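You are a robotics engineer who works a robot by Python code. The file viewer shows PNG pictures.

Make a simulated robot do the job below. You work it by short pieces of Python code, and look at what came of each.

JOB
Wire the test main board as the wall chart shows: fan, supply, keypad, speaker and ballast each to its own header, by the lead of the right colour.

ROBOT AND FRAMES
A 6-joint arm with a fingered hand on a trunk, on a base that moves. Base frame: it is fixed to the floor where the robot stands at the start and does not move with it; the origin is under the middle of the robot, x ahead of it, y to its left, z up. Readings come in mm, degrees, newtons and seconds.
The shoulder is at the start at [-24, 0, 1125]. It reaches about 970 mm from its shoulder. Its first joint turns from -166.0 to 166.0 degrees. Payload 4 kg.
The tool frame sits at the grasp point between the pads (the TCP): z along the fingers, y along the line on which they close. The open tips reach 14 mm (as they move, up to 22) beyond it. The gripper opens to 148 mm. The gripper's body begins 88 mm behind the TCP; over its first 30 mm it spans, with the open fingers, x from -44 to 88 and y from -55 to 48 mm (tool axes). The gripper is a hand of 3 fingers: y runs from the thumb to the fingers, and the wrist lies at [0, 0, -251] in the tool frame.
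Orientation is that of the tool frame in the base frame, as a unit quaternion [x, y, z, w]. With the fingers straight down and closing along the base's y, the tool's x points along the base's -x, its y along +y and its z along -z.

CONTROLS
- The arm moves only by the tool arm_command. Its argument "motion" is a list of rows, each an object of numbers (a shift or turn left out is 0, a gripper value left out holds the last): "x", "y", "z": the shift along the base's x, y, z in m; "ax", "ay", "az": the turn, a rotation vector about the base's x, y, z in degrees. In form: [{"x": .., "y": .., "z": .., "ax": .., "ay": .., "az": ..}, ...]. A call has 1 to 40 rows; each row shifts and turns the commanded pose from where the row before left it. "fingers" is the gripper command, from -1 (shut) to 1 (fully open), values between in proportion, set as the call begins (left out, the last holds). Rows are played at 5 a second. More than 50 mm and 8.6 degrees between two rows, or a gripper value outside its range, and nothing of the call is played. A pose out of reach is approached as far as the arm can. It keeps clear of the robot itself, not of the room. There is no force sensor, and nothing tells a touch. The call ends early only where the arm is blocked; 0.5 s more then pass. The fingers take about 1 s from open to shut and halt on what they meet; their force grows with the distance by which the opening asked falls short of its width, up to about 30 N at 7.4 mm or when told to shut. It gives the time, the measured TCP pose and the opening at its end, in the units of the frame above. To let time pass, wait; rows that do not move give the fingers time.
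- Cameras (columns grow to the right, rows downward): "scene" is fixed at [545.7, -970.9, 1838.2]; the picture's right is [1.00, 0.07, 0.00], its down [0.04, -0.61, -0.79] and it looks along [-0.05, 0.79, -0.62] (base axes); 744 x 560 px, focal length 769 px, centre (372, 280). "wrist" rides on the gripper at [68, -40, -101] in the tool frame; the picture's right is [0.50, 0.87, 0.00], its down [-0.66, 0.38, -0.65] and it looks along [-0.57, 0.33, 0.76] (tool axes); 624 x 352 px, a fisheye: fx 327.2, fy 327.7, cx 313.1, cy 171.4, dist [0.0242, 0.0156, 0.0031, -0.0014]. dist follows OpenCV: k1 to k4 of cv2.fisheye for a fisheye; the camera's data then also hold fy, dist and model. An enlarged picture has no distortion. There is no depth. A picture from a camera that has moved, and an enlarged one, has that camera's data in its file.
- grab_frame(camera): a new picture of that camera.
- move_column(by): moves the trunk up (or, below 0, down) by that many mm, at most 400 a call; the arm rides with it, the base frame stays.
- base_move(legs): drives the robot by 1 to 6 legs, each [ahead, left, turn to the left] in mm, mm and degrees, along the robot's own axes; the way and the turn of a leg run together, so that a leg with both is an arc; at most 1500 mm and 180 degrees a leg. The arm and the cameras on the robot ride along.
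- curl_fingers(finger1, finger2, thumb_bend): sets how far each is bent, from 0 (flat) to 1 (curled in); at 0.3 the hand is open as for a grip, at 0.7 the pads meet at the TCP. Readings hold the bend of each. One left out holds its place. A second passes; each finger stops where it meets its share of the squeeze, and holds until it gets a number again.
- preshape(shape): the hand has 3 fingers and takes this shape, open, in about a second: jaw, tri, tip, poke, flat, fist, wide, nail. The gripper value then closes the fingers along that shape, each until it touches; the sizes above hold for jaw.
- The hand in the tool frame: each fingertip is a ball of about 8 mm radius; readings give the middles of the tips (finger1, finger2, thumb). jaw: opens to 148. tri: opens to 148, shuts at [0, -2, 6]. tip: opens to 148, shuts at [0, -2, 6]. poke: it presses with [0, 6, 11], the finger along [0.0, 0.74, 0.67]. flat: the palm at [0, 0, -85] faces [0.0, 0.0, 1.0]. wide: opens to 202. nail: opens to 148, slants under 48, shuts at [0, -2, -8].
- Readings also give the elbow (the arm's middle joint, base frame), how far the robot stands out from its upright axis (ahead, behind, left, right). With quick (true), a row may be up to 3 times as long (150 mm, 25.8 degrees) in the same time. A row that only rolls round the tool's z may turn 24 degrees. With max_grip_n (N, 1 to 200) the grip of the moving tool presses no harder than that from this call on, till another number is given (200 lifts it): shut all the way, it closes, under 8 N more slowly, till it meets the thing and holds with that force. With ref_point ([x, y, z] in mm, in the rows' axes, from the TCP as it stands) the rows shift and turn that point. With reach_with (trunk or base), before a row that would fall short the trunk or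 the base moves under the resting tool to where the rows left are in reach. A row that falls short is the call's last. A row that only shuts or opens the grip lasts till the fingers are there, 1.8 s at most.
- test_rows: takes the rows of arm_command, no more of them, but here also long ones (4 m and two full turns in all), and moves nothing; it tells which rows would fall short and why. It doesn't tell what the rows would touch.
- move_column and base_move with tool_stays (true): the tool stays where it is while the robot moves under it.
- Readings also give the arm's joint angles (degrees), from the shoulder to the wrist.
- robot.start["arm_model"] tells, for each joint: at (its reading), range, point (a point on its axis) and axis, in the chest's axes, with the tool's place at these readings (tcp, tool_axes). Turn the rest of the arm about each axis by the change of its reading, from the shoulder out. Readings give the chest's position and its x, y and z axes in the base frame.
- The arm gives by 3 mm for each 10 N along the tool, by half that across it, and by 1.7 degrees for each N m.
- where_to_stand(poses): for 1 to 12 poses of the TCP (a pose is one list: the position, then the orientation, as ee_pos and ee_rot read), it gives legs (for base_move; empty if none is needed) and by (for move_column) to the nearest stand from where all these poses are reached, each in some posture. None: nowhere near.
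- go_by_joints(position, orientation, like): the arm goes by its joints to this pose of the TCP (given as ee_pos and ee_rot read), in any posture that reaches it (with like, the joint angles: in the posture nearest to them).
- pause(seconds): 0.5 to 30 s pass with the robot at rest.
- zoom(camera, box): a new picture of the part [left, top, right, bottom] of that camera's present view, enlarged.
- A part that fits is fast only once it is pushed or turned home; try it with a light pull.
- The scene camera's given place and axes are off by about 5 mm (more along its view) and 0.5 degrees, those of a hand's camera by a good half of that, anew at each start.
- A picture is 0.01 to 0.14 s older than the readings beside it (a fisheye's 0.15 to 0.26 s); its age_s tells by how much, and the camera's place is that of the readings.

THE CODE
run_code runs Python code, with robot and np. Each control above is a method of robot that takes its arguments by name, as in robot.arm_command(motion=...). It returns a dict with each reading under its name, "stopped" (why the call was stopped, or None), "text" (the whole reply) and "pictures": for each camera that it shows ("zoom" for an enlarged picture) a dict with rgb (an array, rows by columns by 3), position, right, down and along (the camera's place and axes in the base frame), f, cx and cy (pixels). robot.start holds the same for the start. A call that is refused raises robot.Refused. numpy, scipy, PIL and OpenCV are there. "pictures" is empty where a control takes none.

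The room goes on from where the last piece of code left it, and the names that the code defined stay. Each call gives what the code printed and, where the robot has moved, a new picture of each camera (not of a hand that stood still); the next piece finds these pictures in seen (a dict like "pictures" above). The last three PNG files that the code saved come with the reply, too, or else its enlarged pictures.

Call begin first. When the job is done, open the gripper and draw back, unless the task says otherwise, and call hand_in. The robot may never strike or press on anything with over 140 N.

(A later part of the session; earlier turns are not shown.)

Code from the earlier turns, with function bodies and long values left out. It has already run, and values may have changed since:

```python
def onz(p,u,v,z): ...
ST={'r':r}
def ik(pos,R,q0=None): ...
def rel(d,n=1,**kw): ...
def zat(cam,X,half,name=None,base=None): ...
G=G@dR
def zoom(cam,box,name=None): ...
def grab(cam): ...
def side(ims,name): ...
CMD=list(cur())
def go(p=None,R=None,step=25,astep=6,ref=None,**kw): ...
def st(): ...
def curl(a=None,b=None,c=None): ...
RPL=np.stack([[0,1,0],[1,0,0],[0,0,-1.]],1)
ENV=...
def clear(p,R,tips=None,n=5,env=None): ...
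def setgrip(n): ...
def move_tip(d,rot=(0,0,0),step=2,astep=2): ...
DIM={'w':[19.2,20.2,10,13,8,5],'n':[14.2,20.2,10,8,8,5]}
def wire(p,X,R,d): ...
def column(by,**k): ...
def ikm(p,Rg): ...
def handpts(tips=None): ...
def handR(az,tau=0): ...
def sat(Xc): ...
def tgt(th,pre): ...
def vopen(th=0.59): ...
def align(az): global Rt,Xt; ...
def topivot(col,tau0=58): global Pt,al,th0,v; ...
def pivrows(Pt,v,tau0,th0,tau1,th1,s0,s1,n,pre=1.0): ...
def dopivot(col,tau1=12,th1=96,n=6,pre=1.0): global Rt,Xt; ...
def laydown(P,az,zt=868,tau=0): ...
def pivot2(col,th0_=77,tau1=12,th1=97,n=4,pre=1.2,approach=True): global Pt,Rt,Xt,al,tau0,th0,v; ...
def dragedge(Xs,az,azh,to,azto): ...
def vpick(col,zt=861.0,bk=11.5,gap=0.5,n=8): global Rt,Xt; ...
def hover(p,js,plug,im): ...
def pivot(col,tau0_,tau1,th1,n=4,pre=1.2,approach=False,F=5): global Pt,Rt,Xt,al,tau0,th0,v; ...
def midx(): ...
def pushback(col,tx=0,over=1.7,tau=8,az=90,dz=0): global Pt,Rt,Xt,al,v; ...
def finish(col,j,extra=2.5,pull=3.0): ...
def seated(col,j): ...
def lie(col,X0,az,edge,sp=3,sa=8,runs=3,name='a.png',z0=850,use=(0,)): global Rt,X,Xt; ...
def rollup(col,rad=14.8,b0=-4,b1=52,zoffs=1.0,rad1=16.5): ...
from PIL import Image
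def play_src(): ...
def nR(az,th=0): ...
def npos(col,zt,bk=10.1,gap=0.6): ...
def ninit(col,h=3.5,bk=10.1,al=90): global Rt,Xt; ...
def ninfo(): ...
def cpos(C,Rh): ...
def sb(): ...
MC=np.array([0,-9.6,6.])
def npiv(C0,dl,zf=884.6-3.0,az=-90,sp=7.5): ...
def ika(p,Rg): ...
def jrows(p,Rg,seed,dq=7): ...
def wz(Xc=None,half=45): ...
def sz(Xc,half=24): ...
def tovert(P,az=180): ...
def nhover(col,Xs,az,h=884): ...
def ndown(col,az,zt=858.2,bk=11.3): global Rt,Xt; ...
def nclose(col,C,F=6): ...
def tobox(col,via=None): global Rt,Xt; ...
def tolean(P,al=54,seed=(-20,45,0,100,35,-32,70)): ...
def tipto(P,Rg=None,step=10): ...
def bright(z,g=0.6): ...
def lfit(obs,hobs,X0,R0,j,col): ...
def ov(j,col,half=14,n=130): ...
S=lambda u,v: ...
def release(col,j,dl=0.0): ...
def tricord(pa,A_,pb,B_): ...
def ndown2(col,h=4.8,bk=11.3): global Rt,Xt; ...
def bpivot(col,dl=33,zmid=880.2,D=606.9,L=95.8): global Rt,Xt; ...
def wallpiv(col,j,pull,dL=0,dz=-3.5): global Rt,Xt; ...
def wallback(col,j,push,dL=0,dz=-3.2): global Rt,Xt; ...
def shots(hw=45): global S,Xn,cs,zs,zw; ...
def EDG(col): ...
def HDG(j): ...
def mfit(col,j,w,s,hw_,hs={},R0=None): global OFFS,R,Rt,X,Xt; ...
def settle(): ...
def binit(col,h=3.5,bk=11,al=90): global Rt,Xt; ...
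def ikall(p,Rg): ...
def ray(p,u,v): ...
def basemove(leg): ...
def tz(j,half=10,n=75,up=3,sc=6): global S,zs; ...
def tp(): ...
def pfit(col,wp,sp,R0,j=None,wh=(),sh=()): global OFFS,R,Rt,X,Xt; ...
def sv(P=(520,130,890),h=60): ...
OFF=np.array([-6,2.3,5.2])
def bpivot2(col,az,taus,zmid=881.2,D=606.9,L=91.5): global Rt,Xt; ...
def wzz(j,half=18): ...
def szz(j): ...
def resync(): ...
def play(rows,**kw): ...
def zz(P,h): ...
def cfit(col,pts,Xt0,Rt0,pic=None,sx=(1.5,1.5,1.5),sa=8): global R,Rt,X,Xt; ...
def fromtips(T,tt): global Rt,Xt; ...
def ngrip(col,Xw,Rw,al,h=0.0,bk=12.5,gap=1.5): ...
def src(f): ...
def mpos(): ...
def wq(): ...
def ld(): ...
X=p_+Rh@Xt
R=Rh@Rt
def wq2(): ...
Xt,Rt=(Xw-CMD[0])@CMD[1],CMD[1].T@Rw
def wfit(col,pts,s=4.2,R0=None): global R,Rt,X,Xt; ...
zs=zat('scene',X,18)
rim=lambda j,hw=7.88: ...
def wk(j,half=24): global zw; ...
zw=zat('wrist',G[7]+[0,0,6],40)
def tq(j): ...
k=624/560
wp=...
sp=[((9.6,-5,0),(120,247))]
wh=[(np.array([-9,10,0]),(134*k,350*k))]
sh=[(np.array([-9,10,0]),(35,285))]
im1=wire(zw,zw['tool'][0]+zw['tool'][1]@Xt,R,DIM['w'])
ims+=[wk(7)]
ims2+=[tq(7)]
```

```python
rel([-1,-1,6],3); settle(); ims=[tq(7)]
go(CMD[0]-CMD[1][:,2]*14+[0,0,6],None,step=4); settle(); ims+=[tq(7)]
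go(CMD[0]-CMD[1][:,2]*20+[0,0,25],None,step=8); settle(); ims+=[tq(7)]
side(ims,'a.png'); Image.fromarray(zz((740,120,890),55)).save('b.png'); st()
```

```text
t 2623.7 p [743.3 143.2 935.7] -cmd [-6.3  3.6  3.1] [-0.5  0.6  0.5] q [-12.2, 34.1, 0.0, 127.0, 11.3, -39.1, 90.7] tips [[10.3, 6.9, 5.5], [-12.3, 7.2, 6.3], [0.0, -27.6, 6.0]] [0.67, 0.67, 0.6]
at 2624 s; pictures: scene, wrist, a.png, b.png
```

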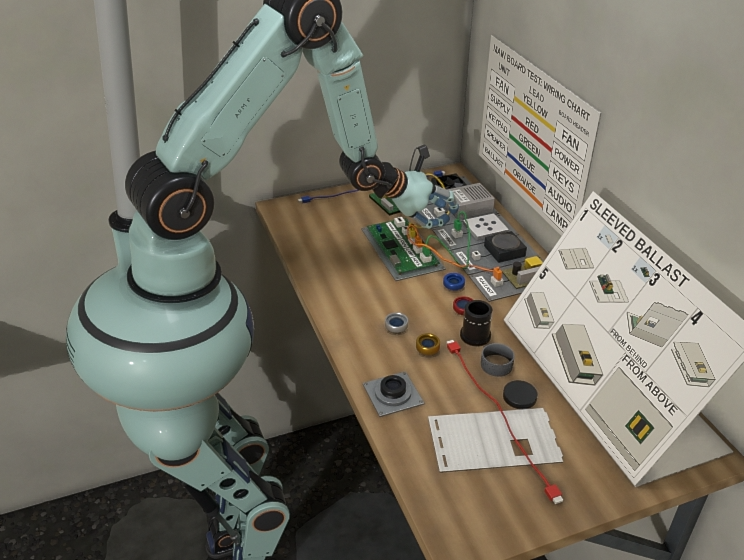

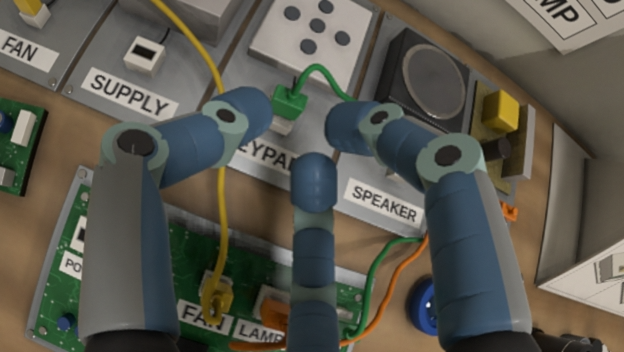

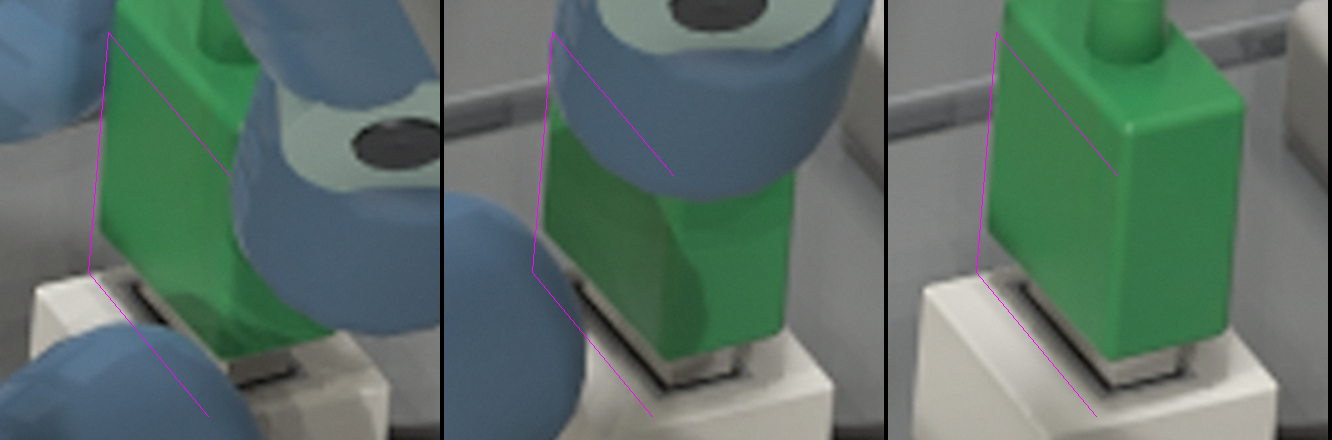

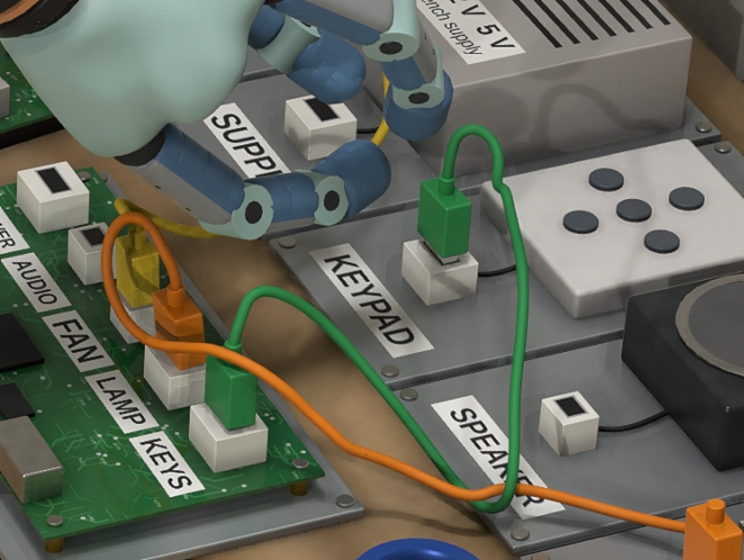

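```python
w=grab('wrist'); zb=zat('scene',(740,120,890),55)
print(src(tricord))
cw=[(297,88),(303,75),(315,66),(328,75),(338,90),(350,100)]; cs_=[(449,175),(453,143),(473,129),(495,143),(503,185),(518,240),(521,300)]
print(tricord(w,cw,zb,cs_))
for az in (-90,90):
    Rg=handR(az,0); p=G[7]+[0,0,17]-Rg@[0,-7.5,6]; print(az,ikm(p,Rg),ika(p,Rg))
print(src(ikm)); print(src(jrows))
```

```text
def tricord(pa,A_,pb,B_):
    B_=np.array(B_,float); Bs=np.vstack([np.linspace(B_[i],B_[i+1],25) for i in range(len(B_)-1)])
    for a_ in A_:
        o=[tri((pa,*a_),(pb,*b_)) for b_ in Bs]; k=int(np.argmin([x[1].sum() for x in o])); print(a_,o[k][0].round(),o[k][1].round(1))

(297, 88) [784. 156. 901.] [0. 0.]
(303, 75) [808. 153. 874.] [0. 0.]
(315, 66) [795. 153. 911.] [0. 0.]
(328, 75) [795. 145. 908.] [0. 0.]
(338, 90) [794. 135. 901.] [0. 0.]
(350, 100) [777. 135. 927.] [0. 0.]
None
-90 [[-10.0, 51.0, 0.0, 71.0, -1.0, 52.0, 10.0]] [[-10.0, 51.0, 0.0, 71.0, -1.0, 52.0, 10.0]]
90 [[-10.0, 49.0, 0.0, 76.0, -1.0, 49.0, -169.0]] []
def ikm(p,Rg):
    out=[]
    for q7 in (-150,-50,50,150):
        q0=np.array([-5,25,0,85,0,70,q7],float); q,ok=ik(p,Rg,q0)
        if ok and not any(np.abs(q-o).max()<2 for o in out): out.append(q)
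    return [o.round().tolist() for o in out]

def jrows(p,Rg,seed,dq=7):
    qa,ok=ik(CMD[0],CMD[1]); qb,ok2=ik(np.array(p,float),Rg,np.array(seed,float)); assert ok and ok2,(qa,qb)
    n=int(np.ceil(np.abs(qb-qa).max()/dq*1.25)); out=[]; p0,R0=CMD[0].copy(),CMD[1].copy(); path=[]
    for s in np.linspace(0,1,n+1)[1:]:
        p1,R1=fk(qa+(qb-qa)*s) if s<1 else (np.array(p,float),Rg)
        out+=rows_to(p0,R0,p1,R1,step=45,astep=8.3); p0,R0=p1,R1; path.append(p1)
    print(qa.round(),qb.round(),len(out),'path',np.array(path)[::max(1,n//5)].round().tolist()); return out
at 2624 s; pictures: 6456_zoom.png
```

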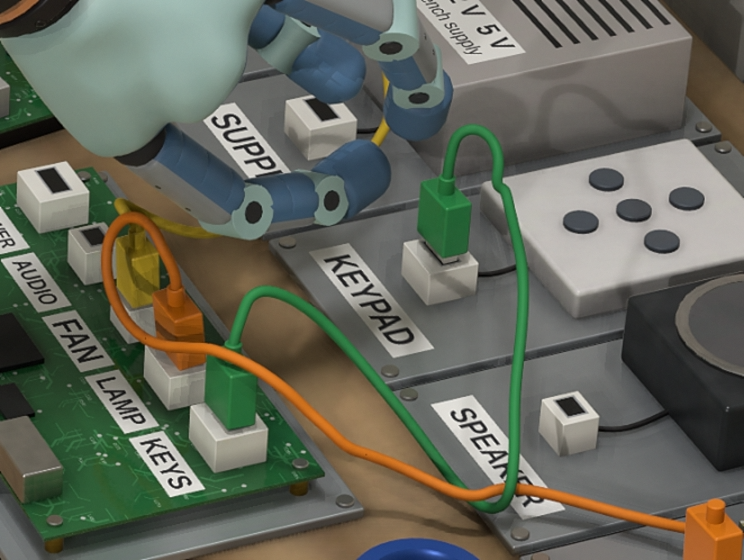

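```python
setgrip(6); go(CMD[0]+[-10,0,55],None,step=15); curl(0.66,0.66,0.53); curl(0.70,0.70,0.55)
tovert([760,150,1005],180)
MB=np.array([0,-8.6,6.])
go(G[7]+[12,0,110]-OFF,handR(-90,0),ref=MB,step=20,astep=8)
go(G[7]+[12,0,62]-OFF,handR(-90,0),ref=MB,step=12); settle(); st()
zw=zat('wrist',G[7]+[0,0,15],50); side([wire(zw,G[7]+[0.5,0,3.8],RPL,DIM['w']),zz(G[7]+[0,0,30],35)],'a.png')
```

```text
[-12.  26.   0. 129.  13. -34.  89.] [-9. 37.  0. 78. -1. 60. 99.] 17 path [[747.0, 146.0, 981.0], [763.0, 160.0, 968.0], [773.0, 168.0, 963.0], [775.0, 168.0, 967.0], [772.0, 160.0, 980.0], [764.0, 146.0, 1002.0]]
None
t 2635.9 p [802.7 157.1 933.8] -cmd [-6.7  4.3  3.2] [-0.5 -0.1  0.6] q [-10.2, 49.5, 0.0, 66.8, -1.8, 58.2, 10.1] tips [[7.1, 4.6, 5.8], [-7.4, 4.1, 5.7], [-0.5, -36.2, 6.1]] [0.7, 0.69, 0.54]
at 2636 s; pictures: scene, wrist, a.png
```

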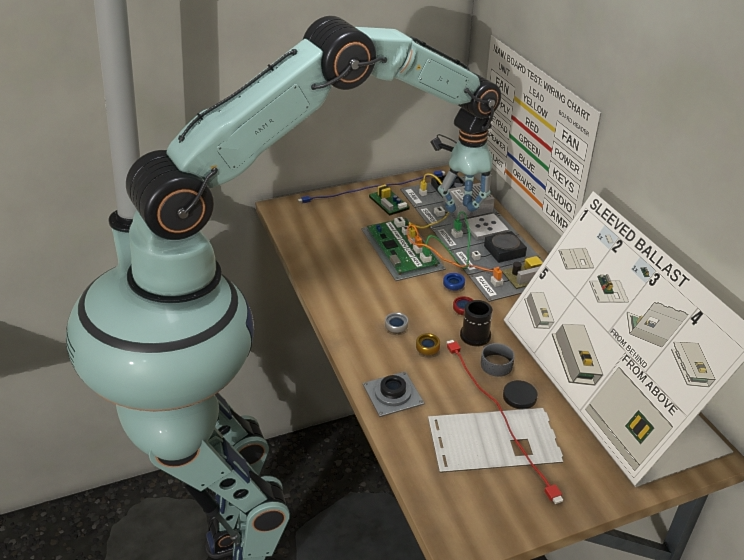

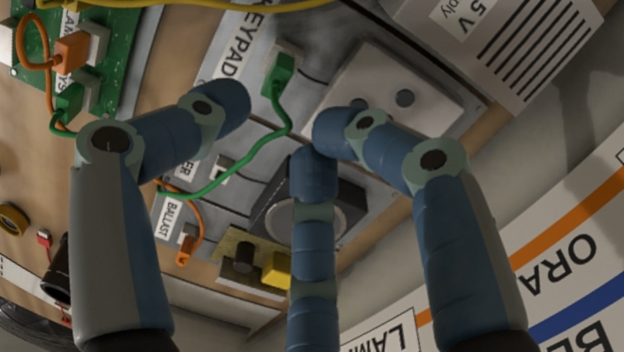

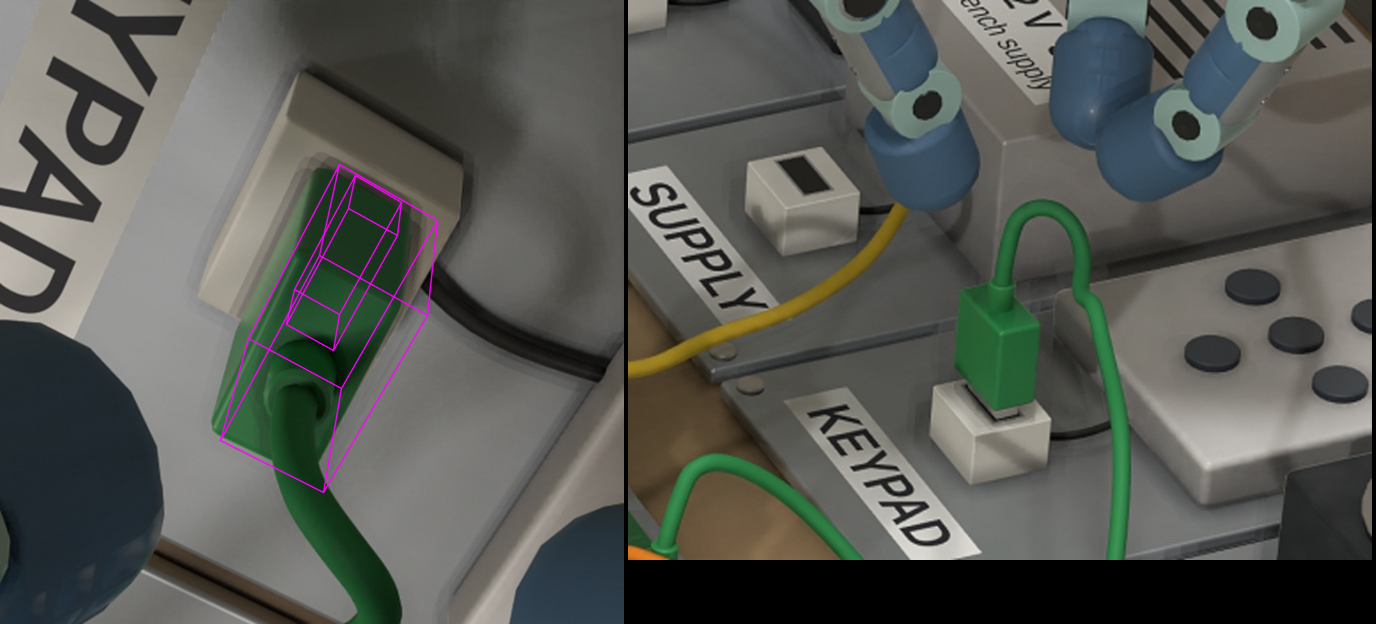

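```python
Cg=G[7]+[5.7,-3.6,14.1]; Rv=handR(-90,0)
go(Cg+[12,0,20],Rv,ref=MB,step=8); go(Cg+[11,0,0],Rv,ref=MB,step=5); settle(); ims=[sv(G[7]+[0,0,20],26)]
go(Cg+[2.5,0,0],Rv,ref=MB,step=2.5); curl(None,None,0.60); settle(); ims+=[sv(G[7]+[0,0,20],26)]; ld()
side(ims+[wq()],'a.png')
```

```text
[-4.7  3.9  3.8] [[799.5, 162.5, 885.8], [799.1, 148.0, 886.1], [768.9, 155.4, 886.0]] [[7.1, 4.6, 5.8], [-7.4, 4.1, 5.7], [0.3, -26.1, 5.7]]
at 2641 s; pictures: scene, wrist, a.png
```

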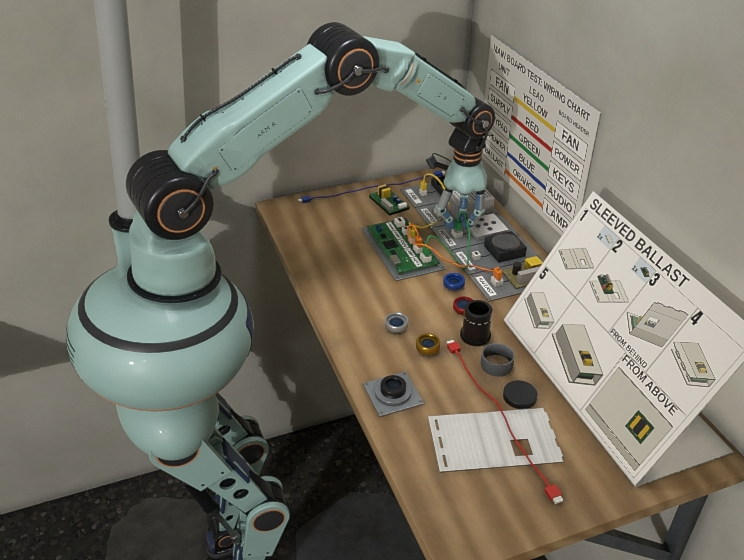

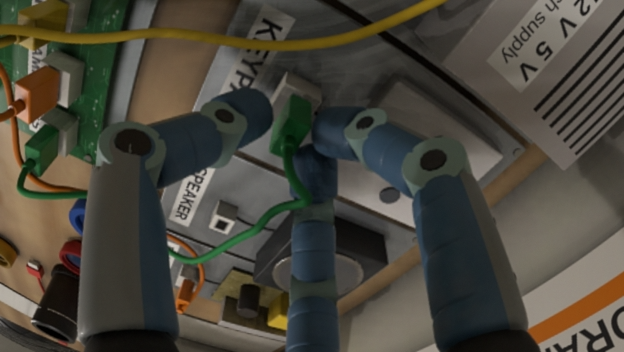

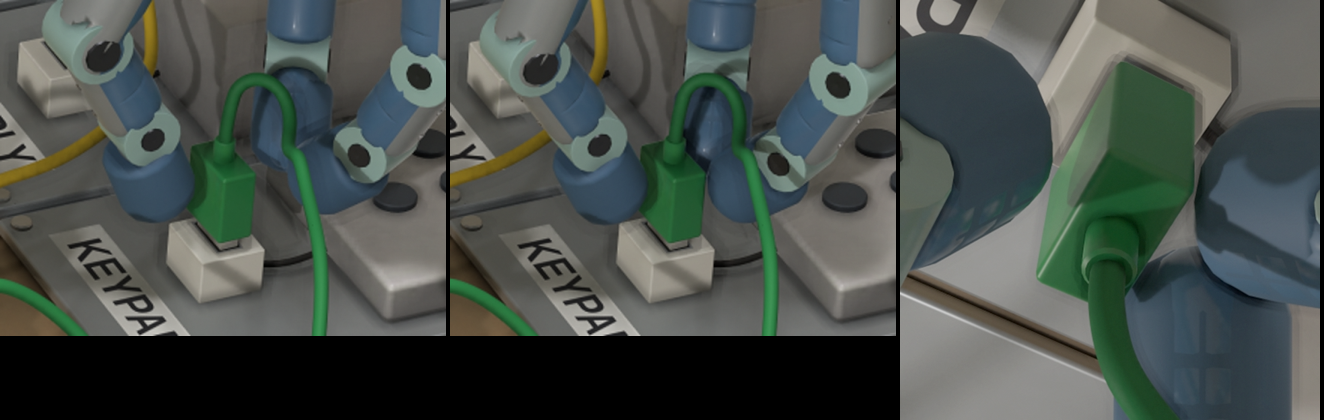

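```python
go(Cg+[0.3,0,-0.8],Rv,ref=MB,step=2); settle(); ims=[wq()]; ims2=[tq(7)]
setgrip(6); curl(0.70,0.70,0.75); settle(); ld(); ims+=[wq()]; ims2+=[tq(7)]
setgrip(22); curl(0.70,0.70,0.75); settle(); ld(); ims+=[wq()]; ims2+=[tq(7)]
side(ims,'a.png'); side(ims2,'b.png')
```

```text
[-6.8  5.7  4.7] [[796.6, 164.5, 884.4], [795.7, 149.0, 886.3], [773.1, 156.8, 884.6]] [[7.3, 6.1, 7.3], [-8.2, 5.0, 5.6], [-0.2, -17.5, 7.2]]
[-7.2  5.7  4.5] [[796.3, 164.5, 884.5], [796.4, 150.0, 885.3], [776.3, 156.6, 883.9]] [[7.4, 6.1, 7.0], [-7.1, 6.1, 6.3], [-0.4, -13.9, 7.7]]
at 2647 s; pictures: scene, wrist, a.png, b.png
```

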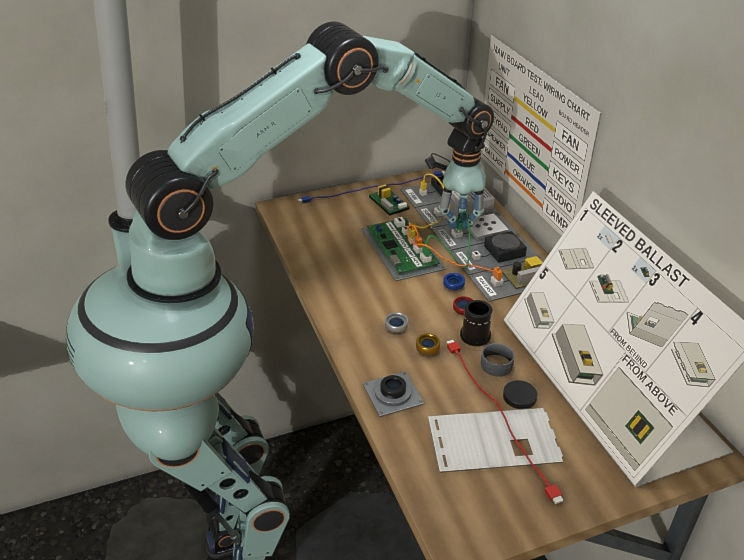

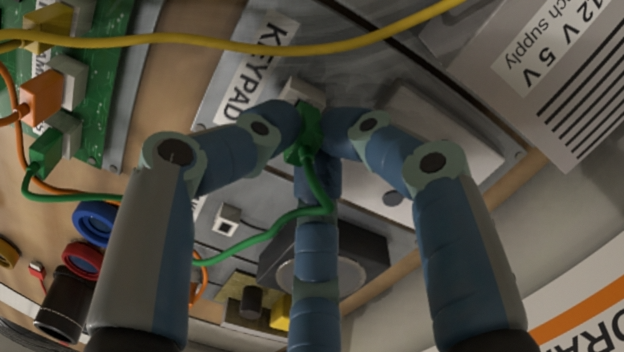

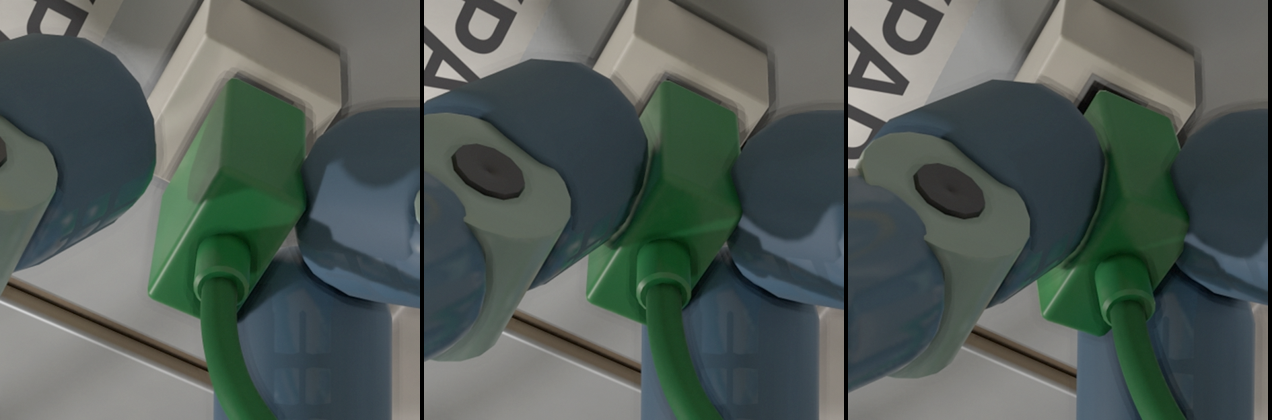

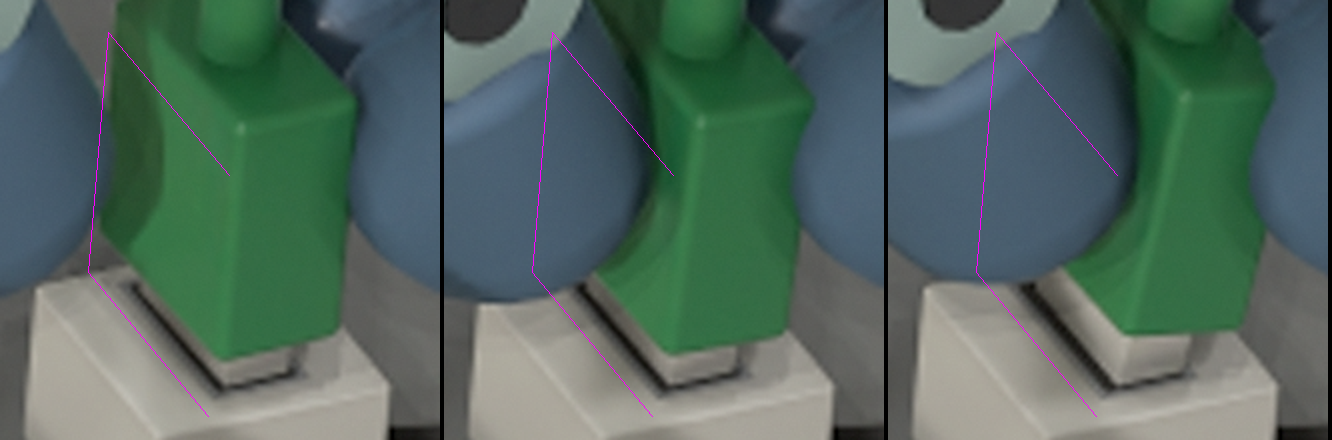

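```python
rel([-2.8,0,-1],2); settle(); ld(); ims2=[tq(7)]
rel([0,0,-2],2); settle(); ld(); ims2+=[tq(7)]
side(ims2+[wq()],'b.png')
```

```text
[-5.4  5.4  6.2] [[795.3, 164.2, 885.2], [795.4, 149.8, 886.1], [775.3, 156.2, 884.6]] [[7.4, 6.1, 7.0], [-7.1, 6.1, 6.3], [-0.4, -13.9, 7.7]]
[-5.8  5.9  7.4] [[794.8, 164.8, 884.4], [795.0, 150.3, 885.3], [774.9, 156.8, 883.8]] [[7.4, 6.1, 7.0], [-7.1, 6.1, 6.3], [-0.4, -13.9, 7.7]]
at 2649 s; pictures: scene, wrist, b.png
```

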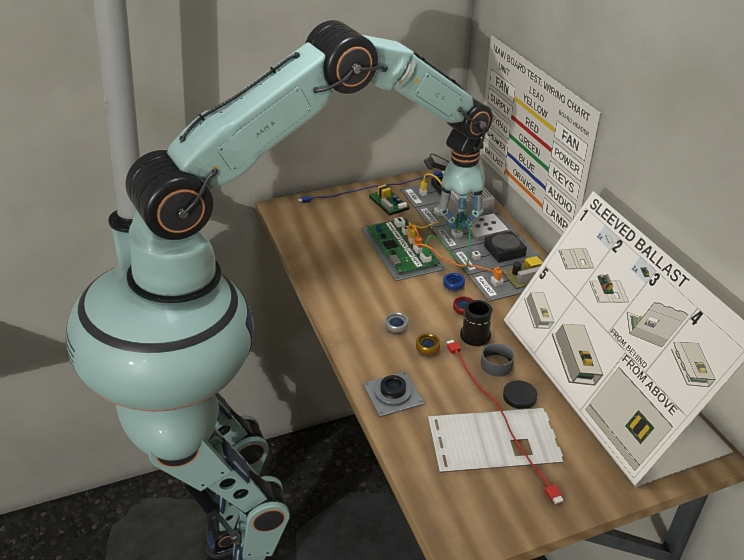

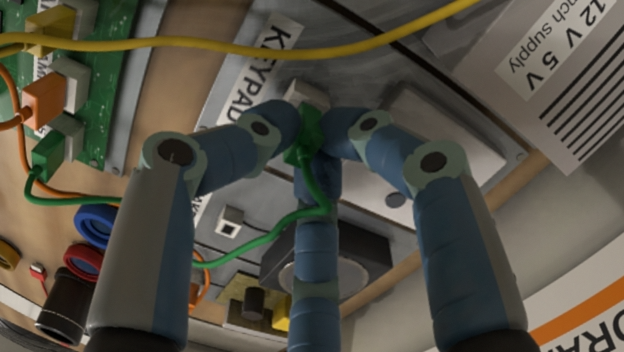

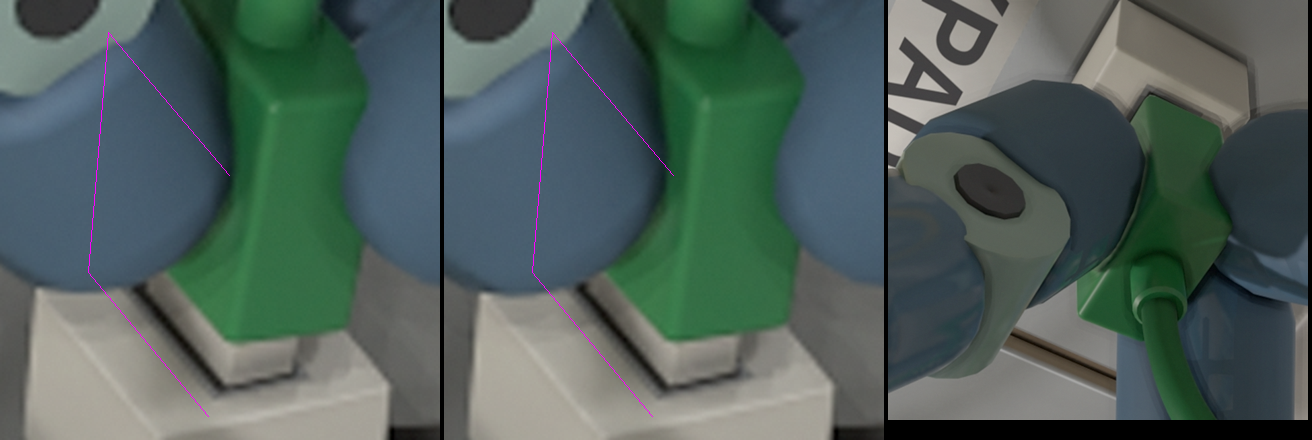

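```python
Xt=CMD[1].T@(G[7]+[0.7,0,5.3]-(CMD[0]+[-5.5,5.5,6.5])); Rt=CMD[1].T@RPL
move_tip([-0.5,0,1.5],rot=(0,-6,0)); settle(); ld(); ims2=[tq(7)]
for i in range(2):
    move_tip([0,0,-2]); settle(); ld(); ims2+=[tq(7)]
side(ims2+[wq()],'b.png')
```

```text
[-6.5  5.2  4.9] [[790.6, 163.8, 886.0], [791.1, 150.0, 883.7], [770.8, 156.5, 881.6]] [[7.1, 5.2, 5.5], [-6.7, 5.3, 7.9], [0.1, -15.0, 8.0]]
[-6.7  5.1  6.5] [[790.3, 163.7, 885.6], [790.5, 150.0, 884.1], [770.6, 156.4, 881.1]] [[7.1, 5.2, 5.5], [-6.6, 5.0, 7.1], [0.1, -15.0, 8.0]]
[-7.1  4.5  7.7] [[789.6, 163.0, 885.4], [790.1, 149.4, 883.3], [770.2, 155.8, 880.3]] [[7.0, 4.9, 4.9], [-6.6, 5.0, 7.1], [0.1, -15.0, 8.0]]
at 2653 s; pictures: scene, wrist, b.png
```

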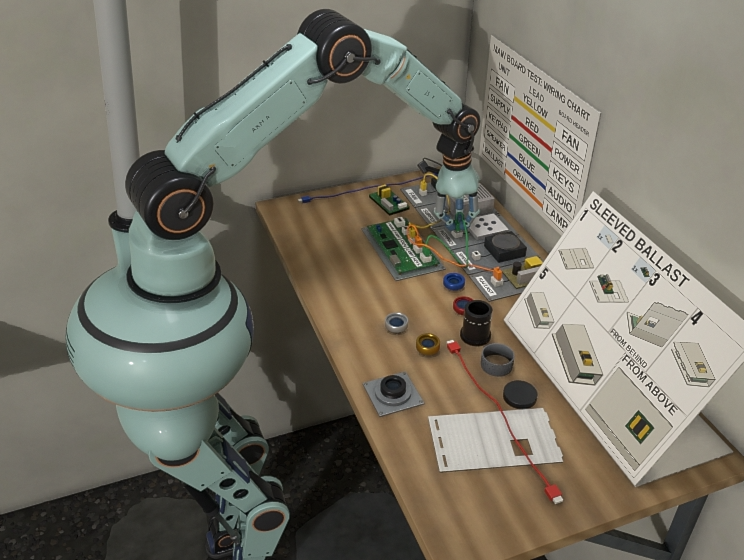

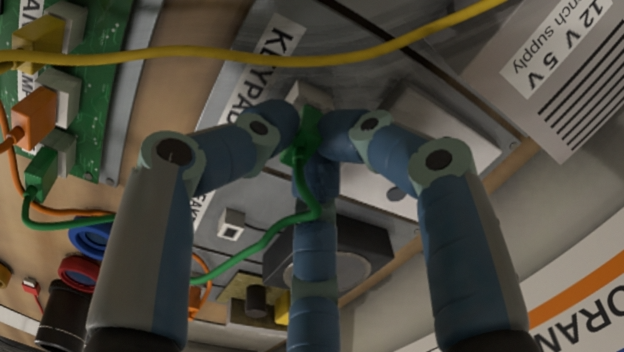

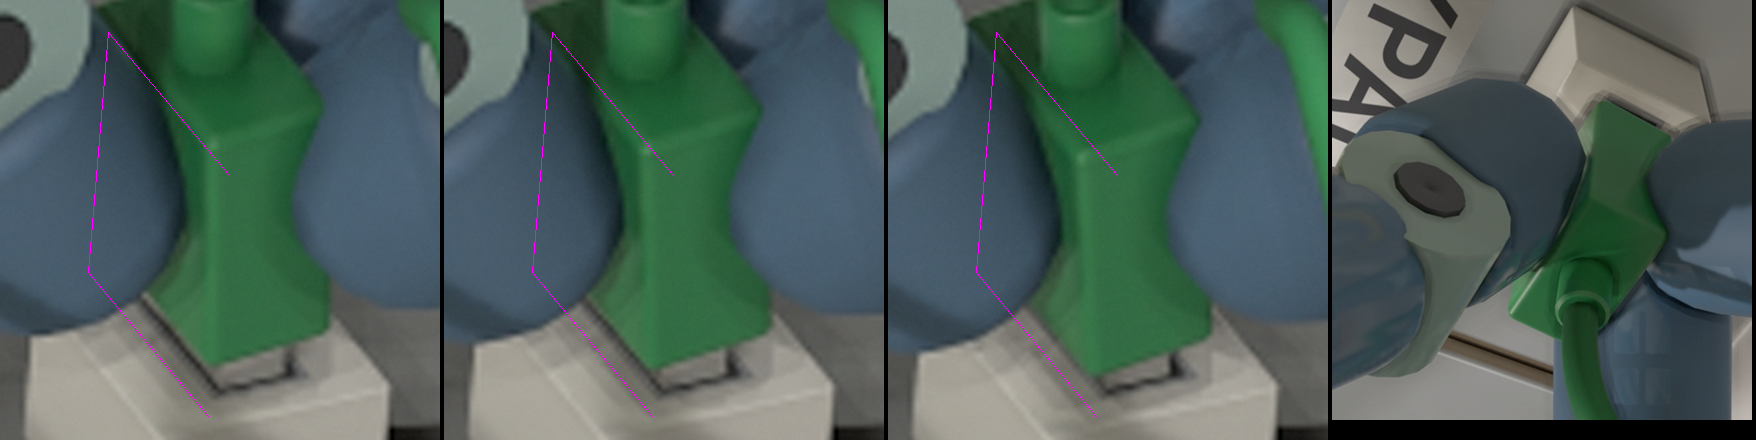

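```python
move_tip([1.0,0,0],rot=(0,2,0)); settle(); ld(); ims2=[tq(7)]
for i in range(2):
    move_tip([0,0,-1.7]); settle(); ld(); ims2+=[tq(7)]
side(ims2+[wq()],'b.png')
```

```text
[-7.5  4.4  6.9] [[791.0, 162.9, 884.3], [791.4, 149.3, 882.2], [771.4, 155.8, 879.9]] [[7.0, 4.9, 4.9], [-6.6, 5.0, 7.1], [0.1, -15.0, 8.0]]
[-7.5  5.6  8.2] [[791.0, 164.1, 883.9], [791.4, 150.5, 881.8], [771.4, 157.0, 879.5]] [[7.0, 4.9, 4.9], [-6.6, 5.0, 7.1], [0.1, -15.0, 8.0]]
[-7.5  4.6  7.7] [[790.9, 163.1, 881.7], [791.3, 149.4, 879.6], [771.3, 155.9, 877.3]] [[7.0, 4.9, 4.9], [-6.6, 5.0, 7.1], [0.1, -15.0, 8.0]]
at 2656 s; pictures: scene, wrist, b.png
```

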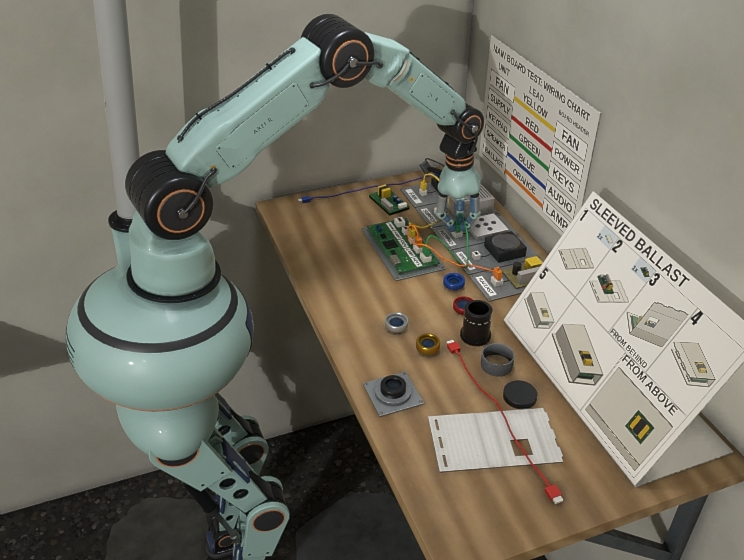

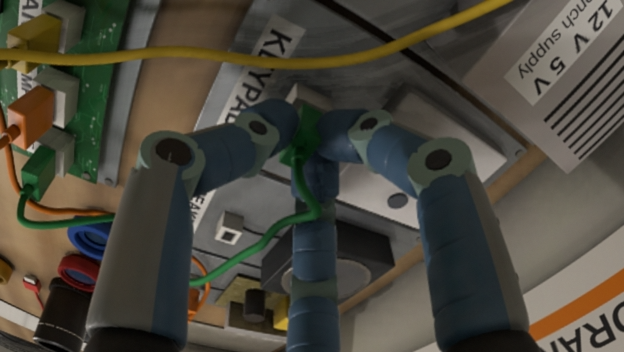

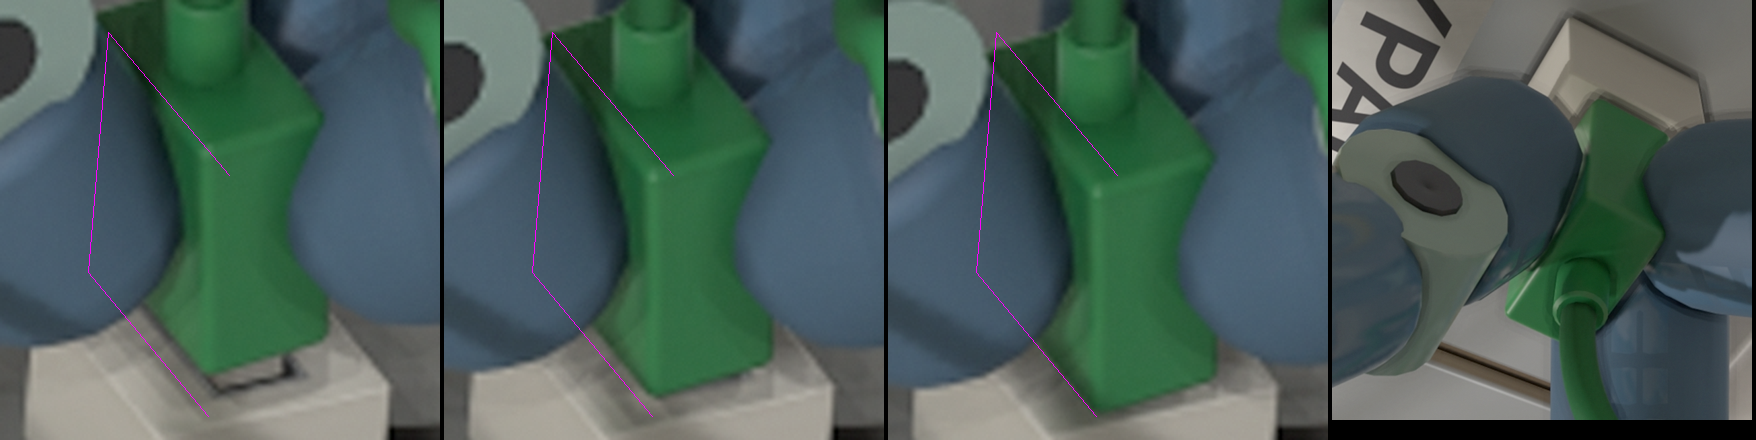

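```python
move_tip([1.5,0,-0.5],rot=(0,1,0)); move_tip([0,0,-1.5]); settle(); ld(); ims2=[tq(7)]
move_tip([0,0,4.5]); settle(); ld(); ims2+=[tq(7)]
setgrip(6); curl(0.665,0.665,0.605); settle(); ims2+=[tq(7)]
rel([6,0,1],2); curl(0.68,0.68,0.55); rel([5,0,14],3); rel([0,0,40],3); settle(); ims2+=[tq(7)]
side(ims2,'b.png')
```

```text
[-7.6  4.1  8.6] [[793.4, 163.8, 879.1], [794.2, 149.3, 879.0], [773.3, 155.7, 877.5]] [[8.2, 5.5, 6.2], [-6.3, 6.2, 6.5], [0.3, -14.7, 6.9]]
[-7.8  4.5  4.6] [[793.0, 162.9, 880.1], [792.8, 148.0, 880.2], [773.4, 156.4, 878.1]] [[6.9, 5.3, 5.7], [-8.0, 4.9, 5.7], [0.6, -14.5, 6.8]]
at 2666 s; pictures: scene, wrist, b.png
```

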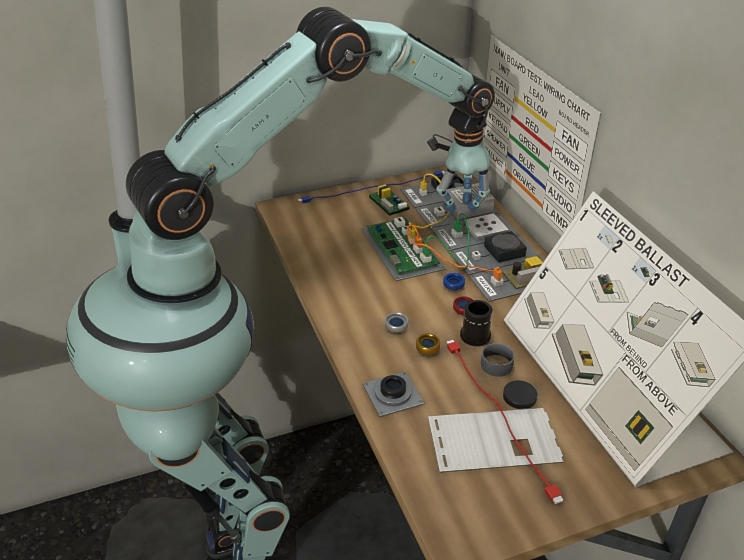

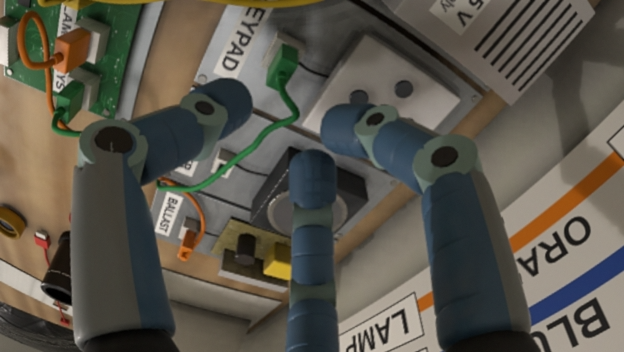

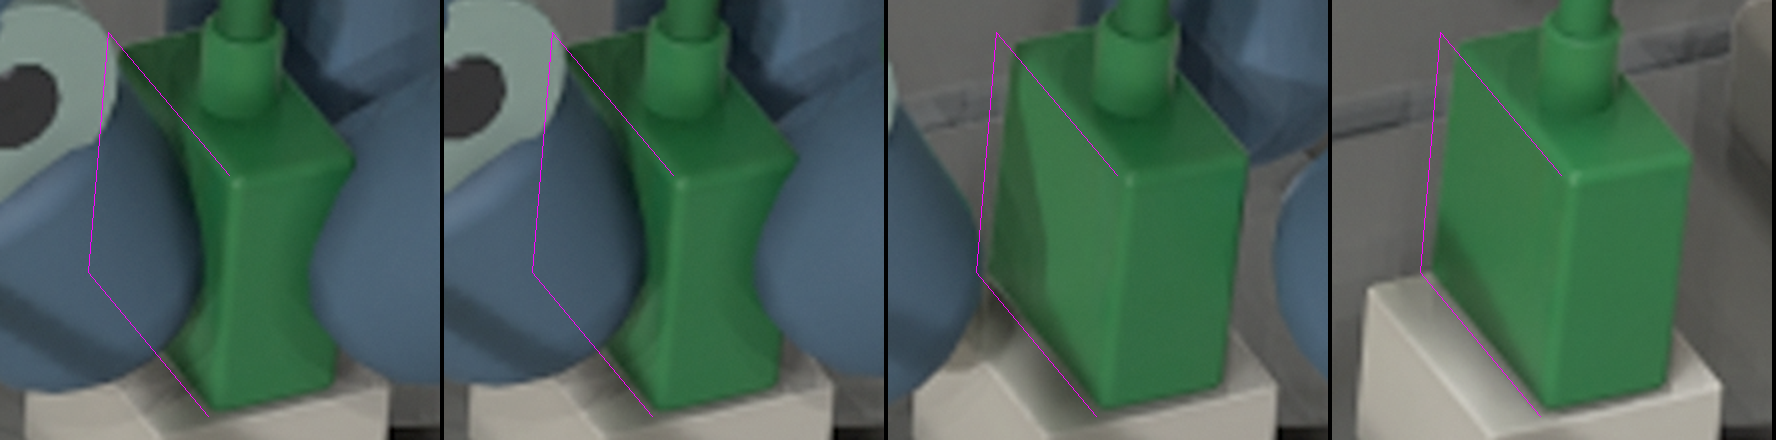

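```python
go([760,200,1020],handR(-90,0),ref=MC,step=25); settle()
w=grab('wrist'); zb=zat('scene',(760,230,890),55)
Image.fromarray(zb['rgb']).save('a.png'); Image.fromarray(zoom('scene',[400,290,600,520])['rgb']).save('b.png')
print(ENV.keys())
```

```text
dict_keys(['table', 'pcb', 'usb', 'caps', 'plates', 'supply', 'speaker', 'keypad', 'fan', 'ballast', 'bring', 'rring', 'tube', 'silver', 'gold', 'mount', 'wallL', 'wallB', 'sign', 'sfan', 'ssupply', 'skeypad', 'sspeaker', 'sballast', 'lpcb', 'ltraf', 'lblock', 'h0', 'h1', 'h2', 'h3', 'h4', 'base', 'p4', 'p2', 'lc1', 'lc2', 'lwh', 'p5', 'bcap', 'bpcb', 'bmid', 'p3', 'p9'])
at 2668 s; pictures: scene, wrist, a.png, b.png
```

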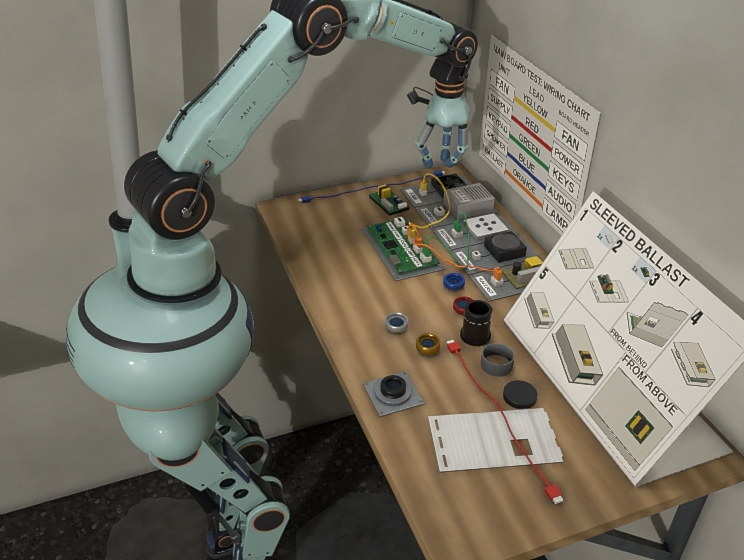

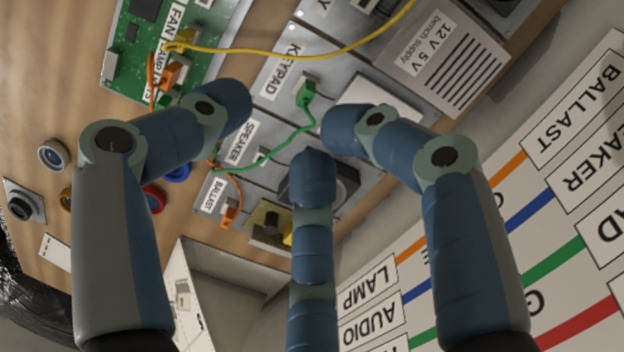

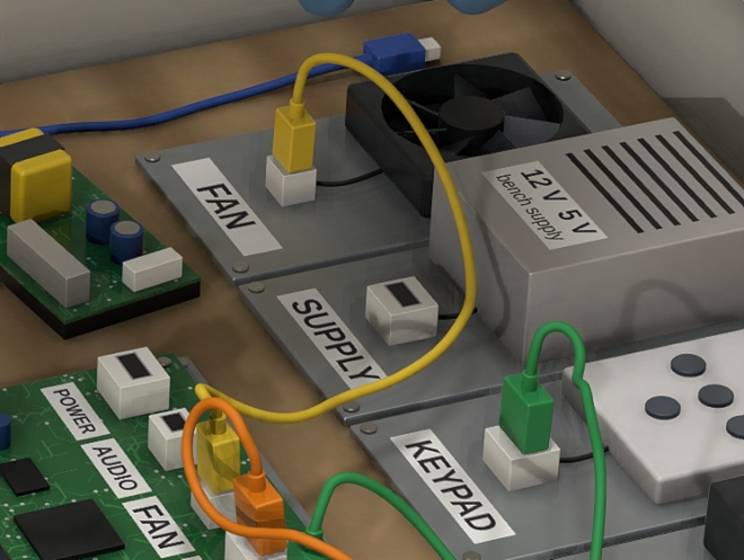

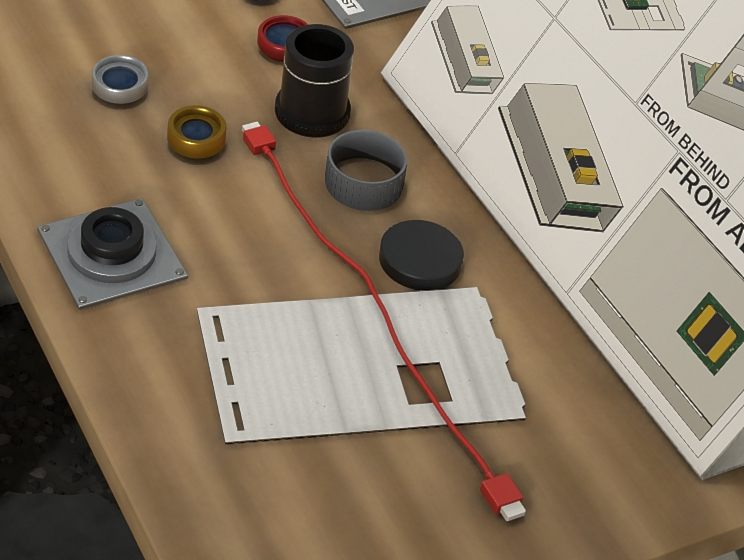

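```python
zr=zoom('scene',[400,290,600,520])
for nm,(u,v,z) in dict(Atip=(251,124,857),Atail=(264,146,860),B=(502,490,860),Btip=(516,516,855),gold=(197,123,865),tube=(313,120,850),grey=(366,152,872),c1=(300,207,852),c2=(360,268,852),c3=(390,320,853)).items(): print(nm,onz(zr,u,v,z))
print({k:ENV[k] for k in ('tube','gold','silver','bring','supply','keypad','speaker','caps','usb','ssupply')})
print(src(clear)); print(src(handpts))
```

```text
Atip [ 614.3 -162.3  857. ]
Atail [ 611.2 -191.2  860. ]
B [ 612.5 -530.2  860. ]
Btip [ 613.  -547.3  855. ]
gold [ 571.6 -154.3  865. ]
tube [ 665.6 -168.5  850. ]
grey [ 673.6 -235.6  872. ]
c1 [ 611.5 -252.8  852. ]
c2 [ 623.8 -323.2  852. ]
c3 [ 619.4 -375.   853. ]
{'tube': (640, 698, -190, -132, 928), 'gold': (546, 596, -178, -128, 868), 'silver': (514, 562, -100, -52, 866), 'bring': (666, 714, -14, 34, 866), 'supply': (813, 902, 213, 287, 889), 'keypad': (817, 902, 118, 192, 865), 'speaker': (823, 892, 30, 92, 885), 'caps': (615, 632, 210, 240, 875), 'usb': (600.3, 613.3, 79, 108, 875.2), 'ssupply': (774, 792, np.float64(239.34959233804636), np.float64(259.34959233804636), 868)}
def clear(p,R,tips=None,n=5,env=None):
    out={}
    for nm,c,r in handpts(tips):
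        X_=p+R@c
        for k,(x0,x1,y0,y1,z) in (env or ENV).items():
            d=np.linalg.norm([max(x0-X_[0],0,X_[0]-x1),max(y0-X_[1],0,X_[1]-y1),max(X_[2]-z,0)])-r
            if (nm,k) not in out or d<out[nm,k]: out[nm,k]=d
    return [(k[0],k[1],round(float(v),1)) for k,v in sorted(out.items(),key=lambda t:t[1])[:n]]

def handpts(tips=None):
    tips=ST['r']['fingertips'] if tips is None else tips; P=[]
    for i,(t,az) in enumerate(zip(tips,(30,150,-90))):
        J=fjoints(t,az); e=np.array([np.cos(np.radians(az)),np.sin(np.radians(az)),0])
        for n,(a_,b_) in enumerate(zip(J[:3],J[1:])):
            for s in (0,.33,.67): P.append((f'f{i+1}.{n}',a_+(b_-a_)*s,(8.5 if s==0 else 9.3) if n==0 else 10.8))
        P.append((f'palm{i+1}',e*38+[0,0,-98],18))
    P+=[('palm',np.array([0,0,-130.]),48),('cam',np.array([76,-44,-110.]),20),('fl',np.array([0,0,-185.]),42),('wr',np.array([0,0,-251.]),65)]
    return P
at 2668 s; pictures: 6567_zoom.png
```

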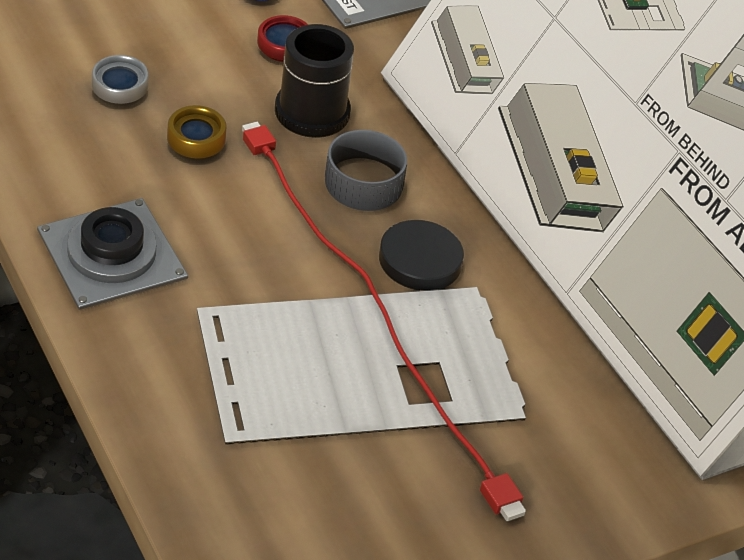

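```python
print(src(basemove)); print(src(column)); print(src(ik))
r=ST['r']; print({k:v for k,v in r.items() if k not in('pictures','text')})
ENV['p7']=(G[7][0]-5,G[7][0]+5,G[7][1]-9.6,G[7][1]+9.6,G[7][2]+21)
```

```text
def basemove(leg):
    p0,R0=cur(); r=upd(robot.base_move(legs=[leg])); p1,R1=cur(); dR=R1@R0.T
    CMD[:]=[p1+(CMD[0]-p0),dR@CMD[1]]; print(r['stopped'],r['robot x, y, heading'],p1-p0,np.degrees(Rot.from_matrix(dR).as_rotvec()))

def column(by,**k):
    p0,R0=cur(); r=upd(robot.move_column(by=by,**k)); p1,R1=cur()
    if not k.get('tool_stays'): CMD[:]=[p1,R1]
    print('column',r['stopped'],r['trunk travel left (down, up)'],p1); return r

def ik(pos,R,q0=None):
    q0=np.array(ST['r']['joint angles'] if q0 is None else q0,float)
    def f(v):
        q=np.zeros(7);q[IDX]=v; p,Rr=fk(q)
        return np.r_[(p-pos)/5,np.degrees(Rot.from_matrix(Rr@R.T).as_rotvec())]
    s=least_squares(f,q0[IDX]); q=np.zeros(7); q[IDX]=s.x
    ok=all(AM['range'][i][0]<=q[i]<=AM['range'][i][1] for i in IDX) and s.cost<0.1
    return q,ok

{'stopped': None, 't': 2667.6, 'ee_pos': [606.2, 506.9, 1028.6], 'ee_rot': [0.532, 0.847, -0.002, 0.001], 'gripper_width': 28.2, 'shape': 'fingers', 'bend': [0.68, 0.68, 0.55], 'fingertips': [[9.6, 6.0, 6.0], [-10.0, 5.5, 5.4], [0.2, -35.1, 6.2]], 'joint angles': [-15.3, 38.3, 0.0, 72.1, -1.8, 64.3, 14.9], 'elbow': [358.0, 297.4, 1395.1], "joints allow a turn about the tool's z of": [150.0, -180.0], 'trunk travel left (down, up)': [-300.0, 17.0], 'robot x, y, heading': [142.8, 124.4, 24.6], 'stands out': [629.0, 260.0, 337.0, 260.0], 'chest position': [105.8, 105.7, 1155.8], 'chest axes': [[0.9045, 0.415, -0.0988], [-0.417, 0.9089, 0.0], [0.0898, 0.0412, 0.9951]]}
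at 2668 s; pictures: none, as the robot has not moved
```

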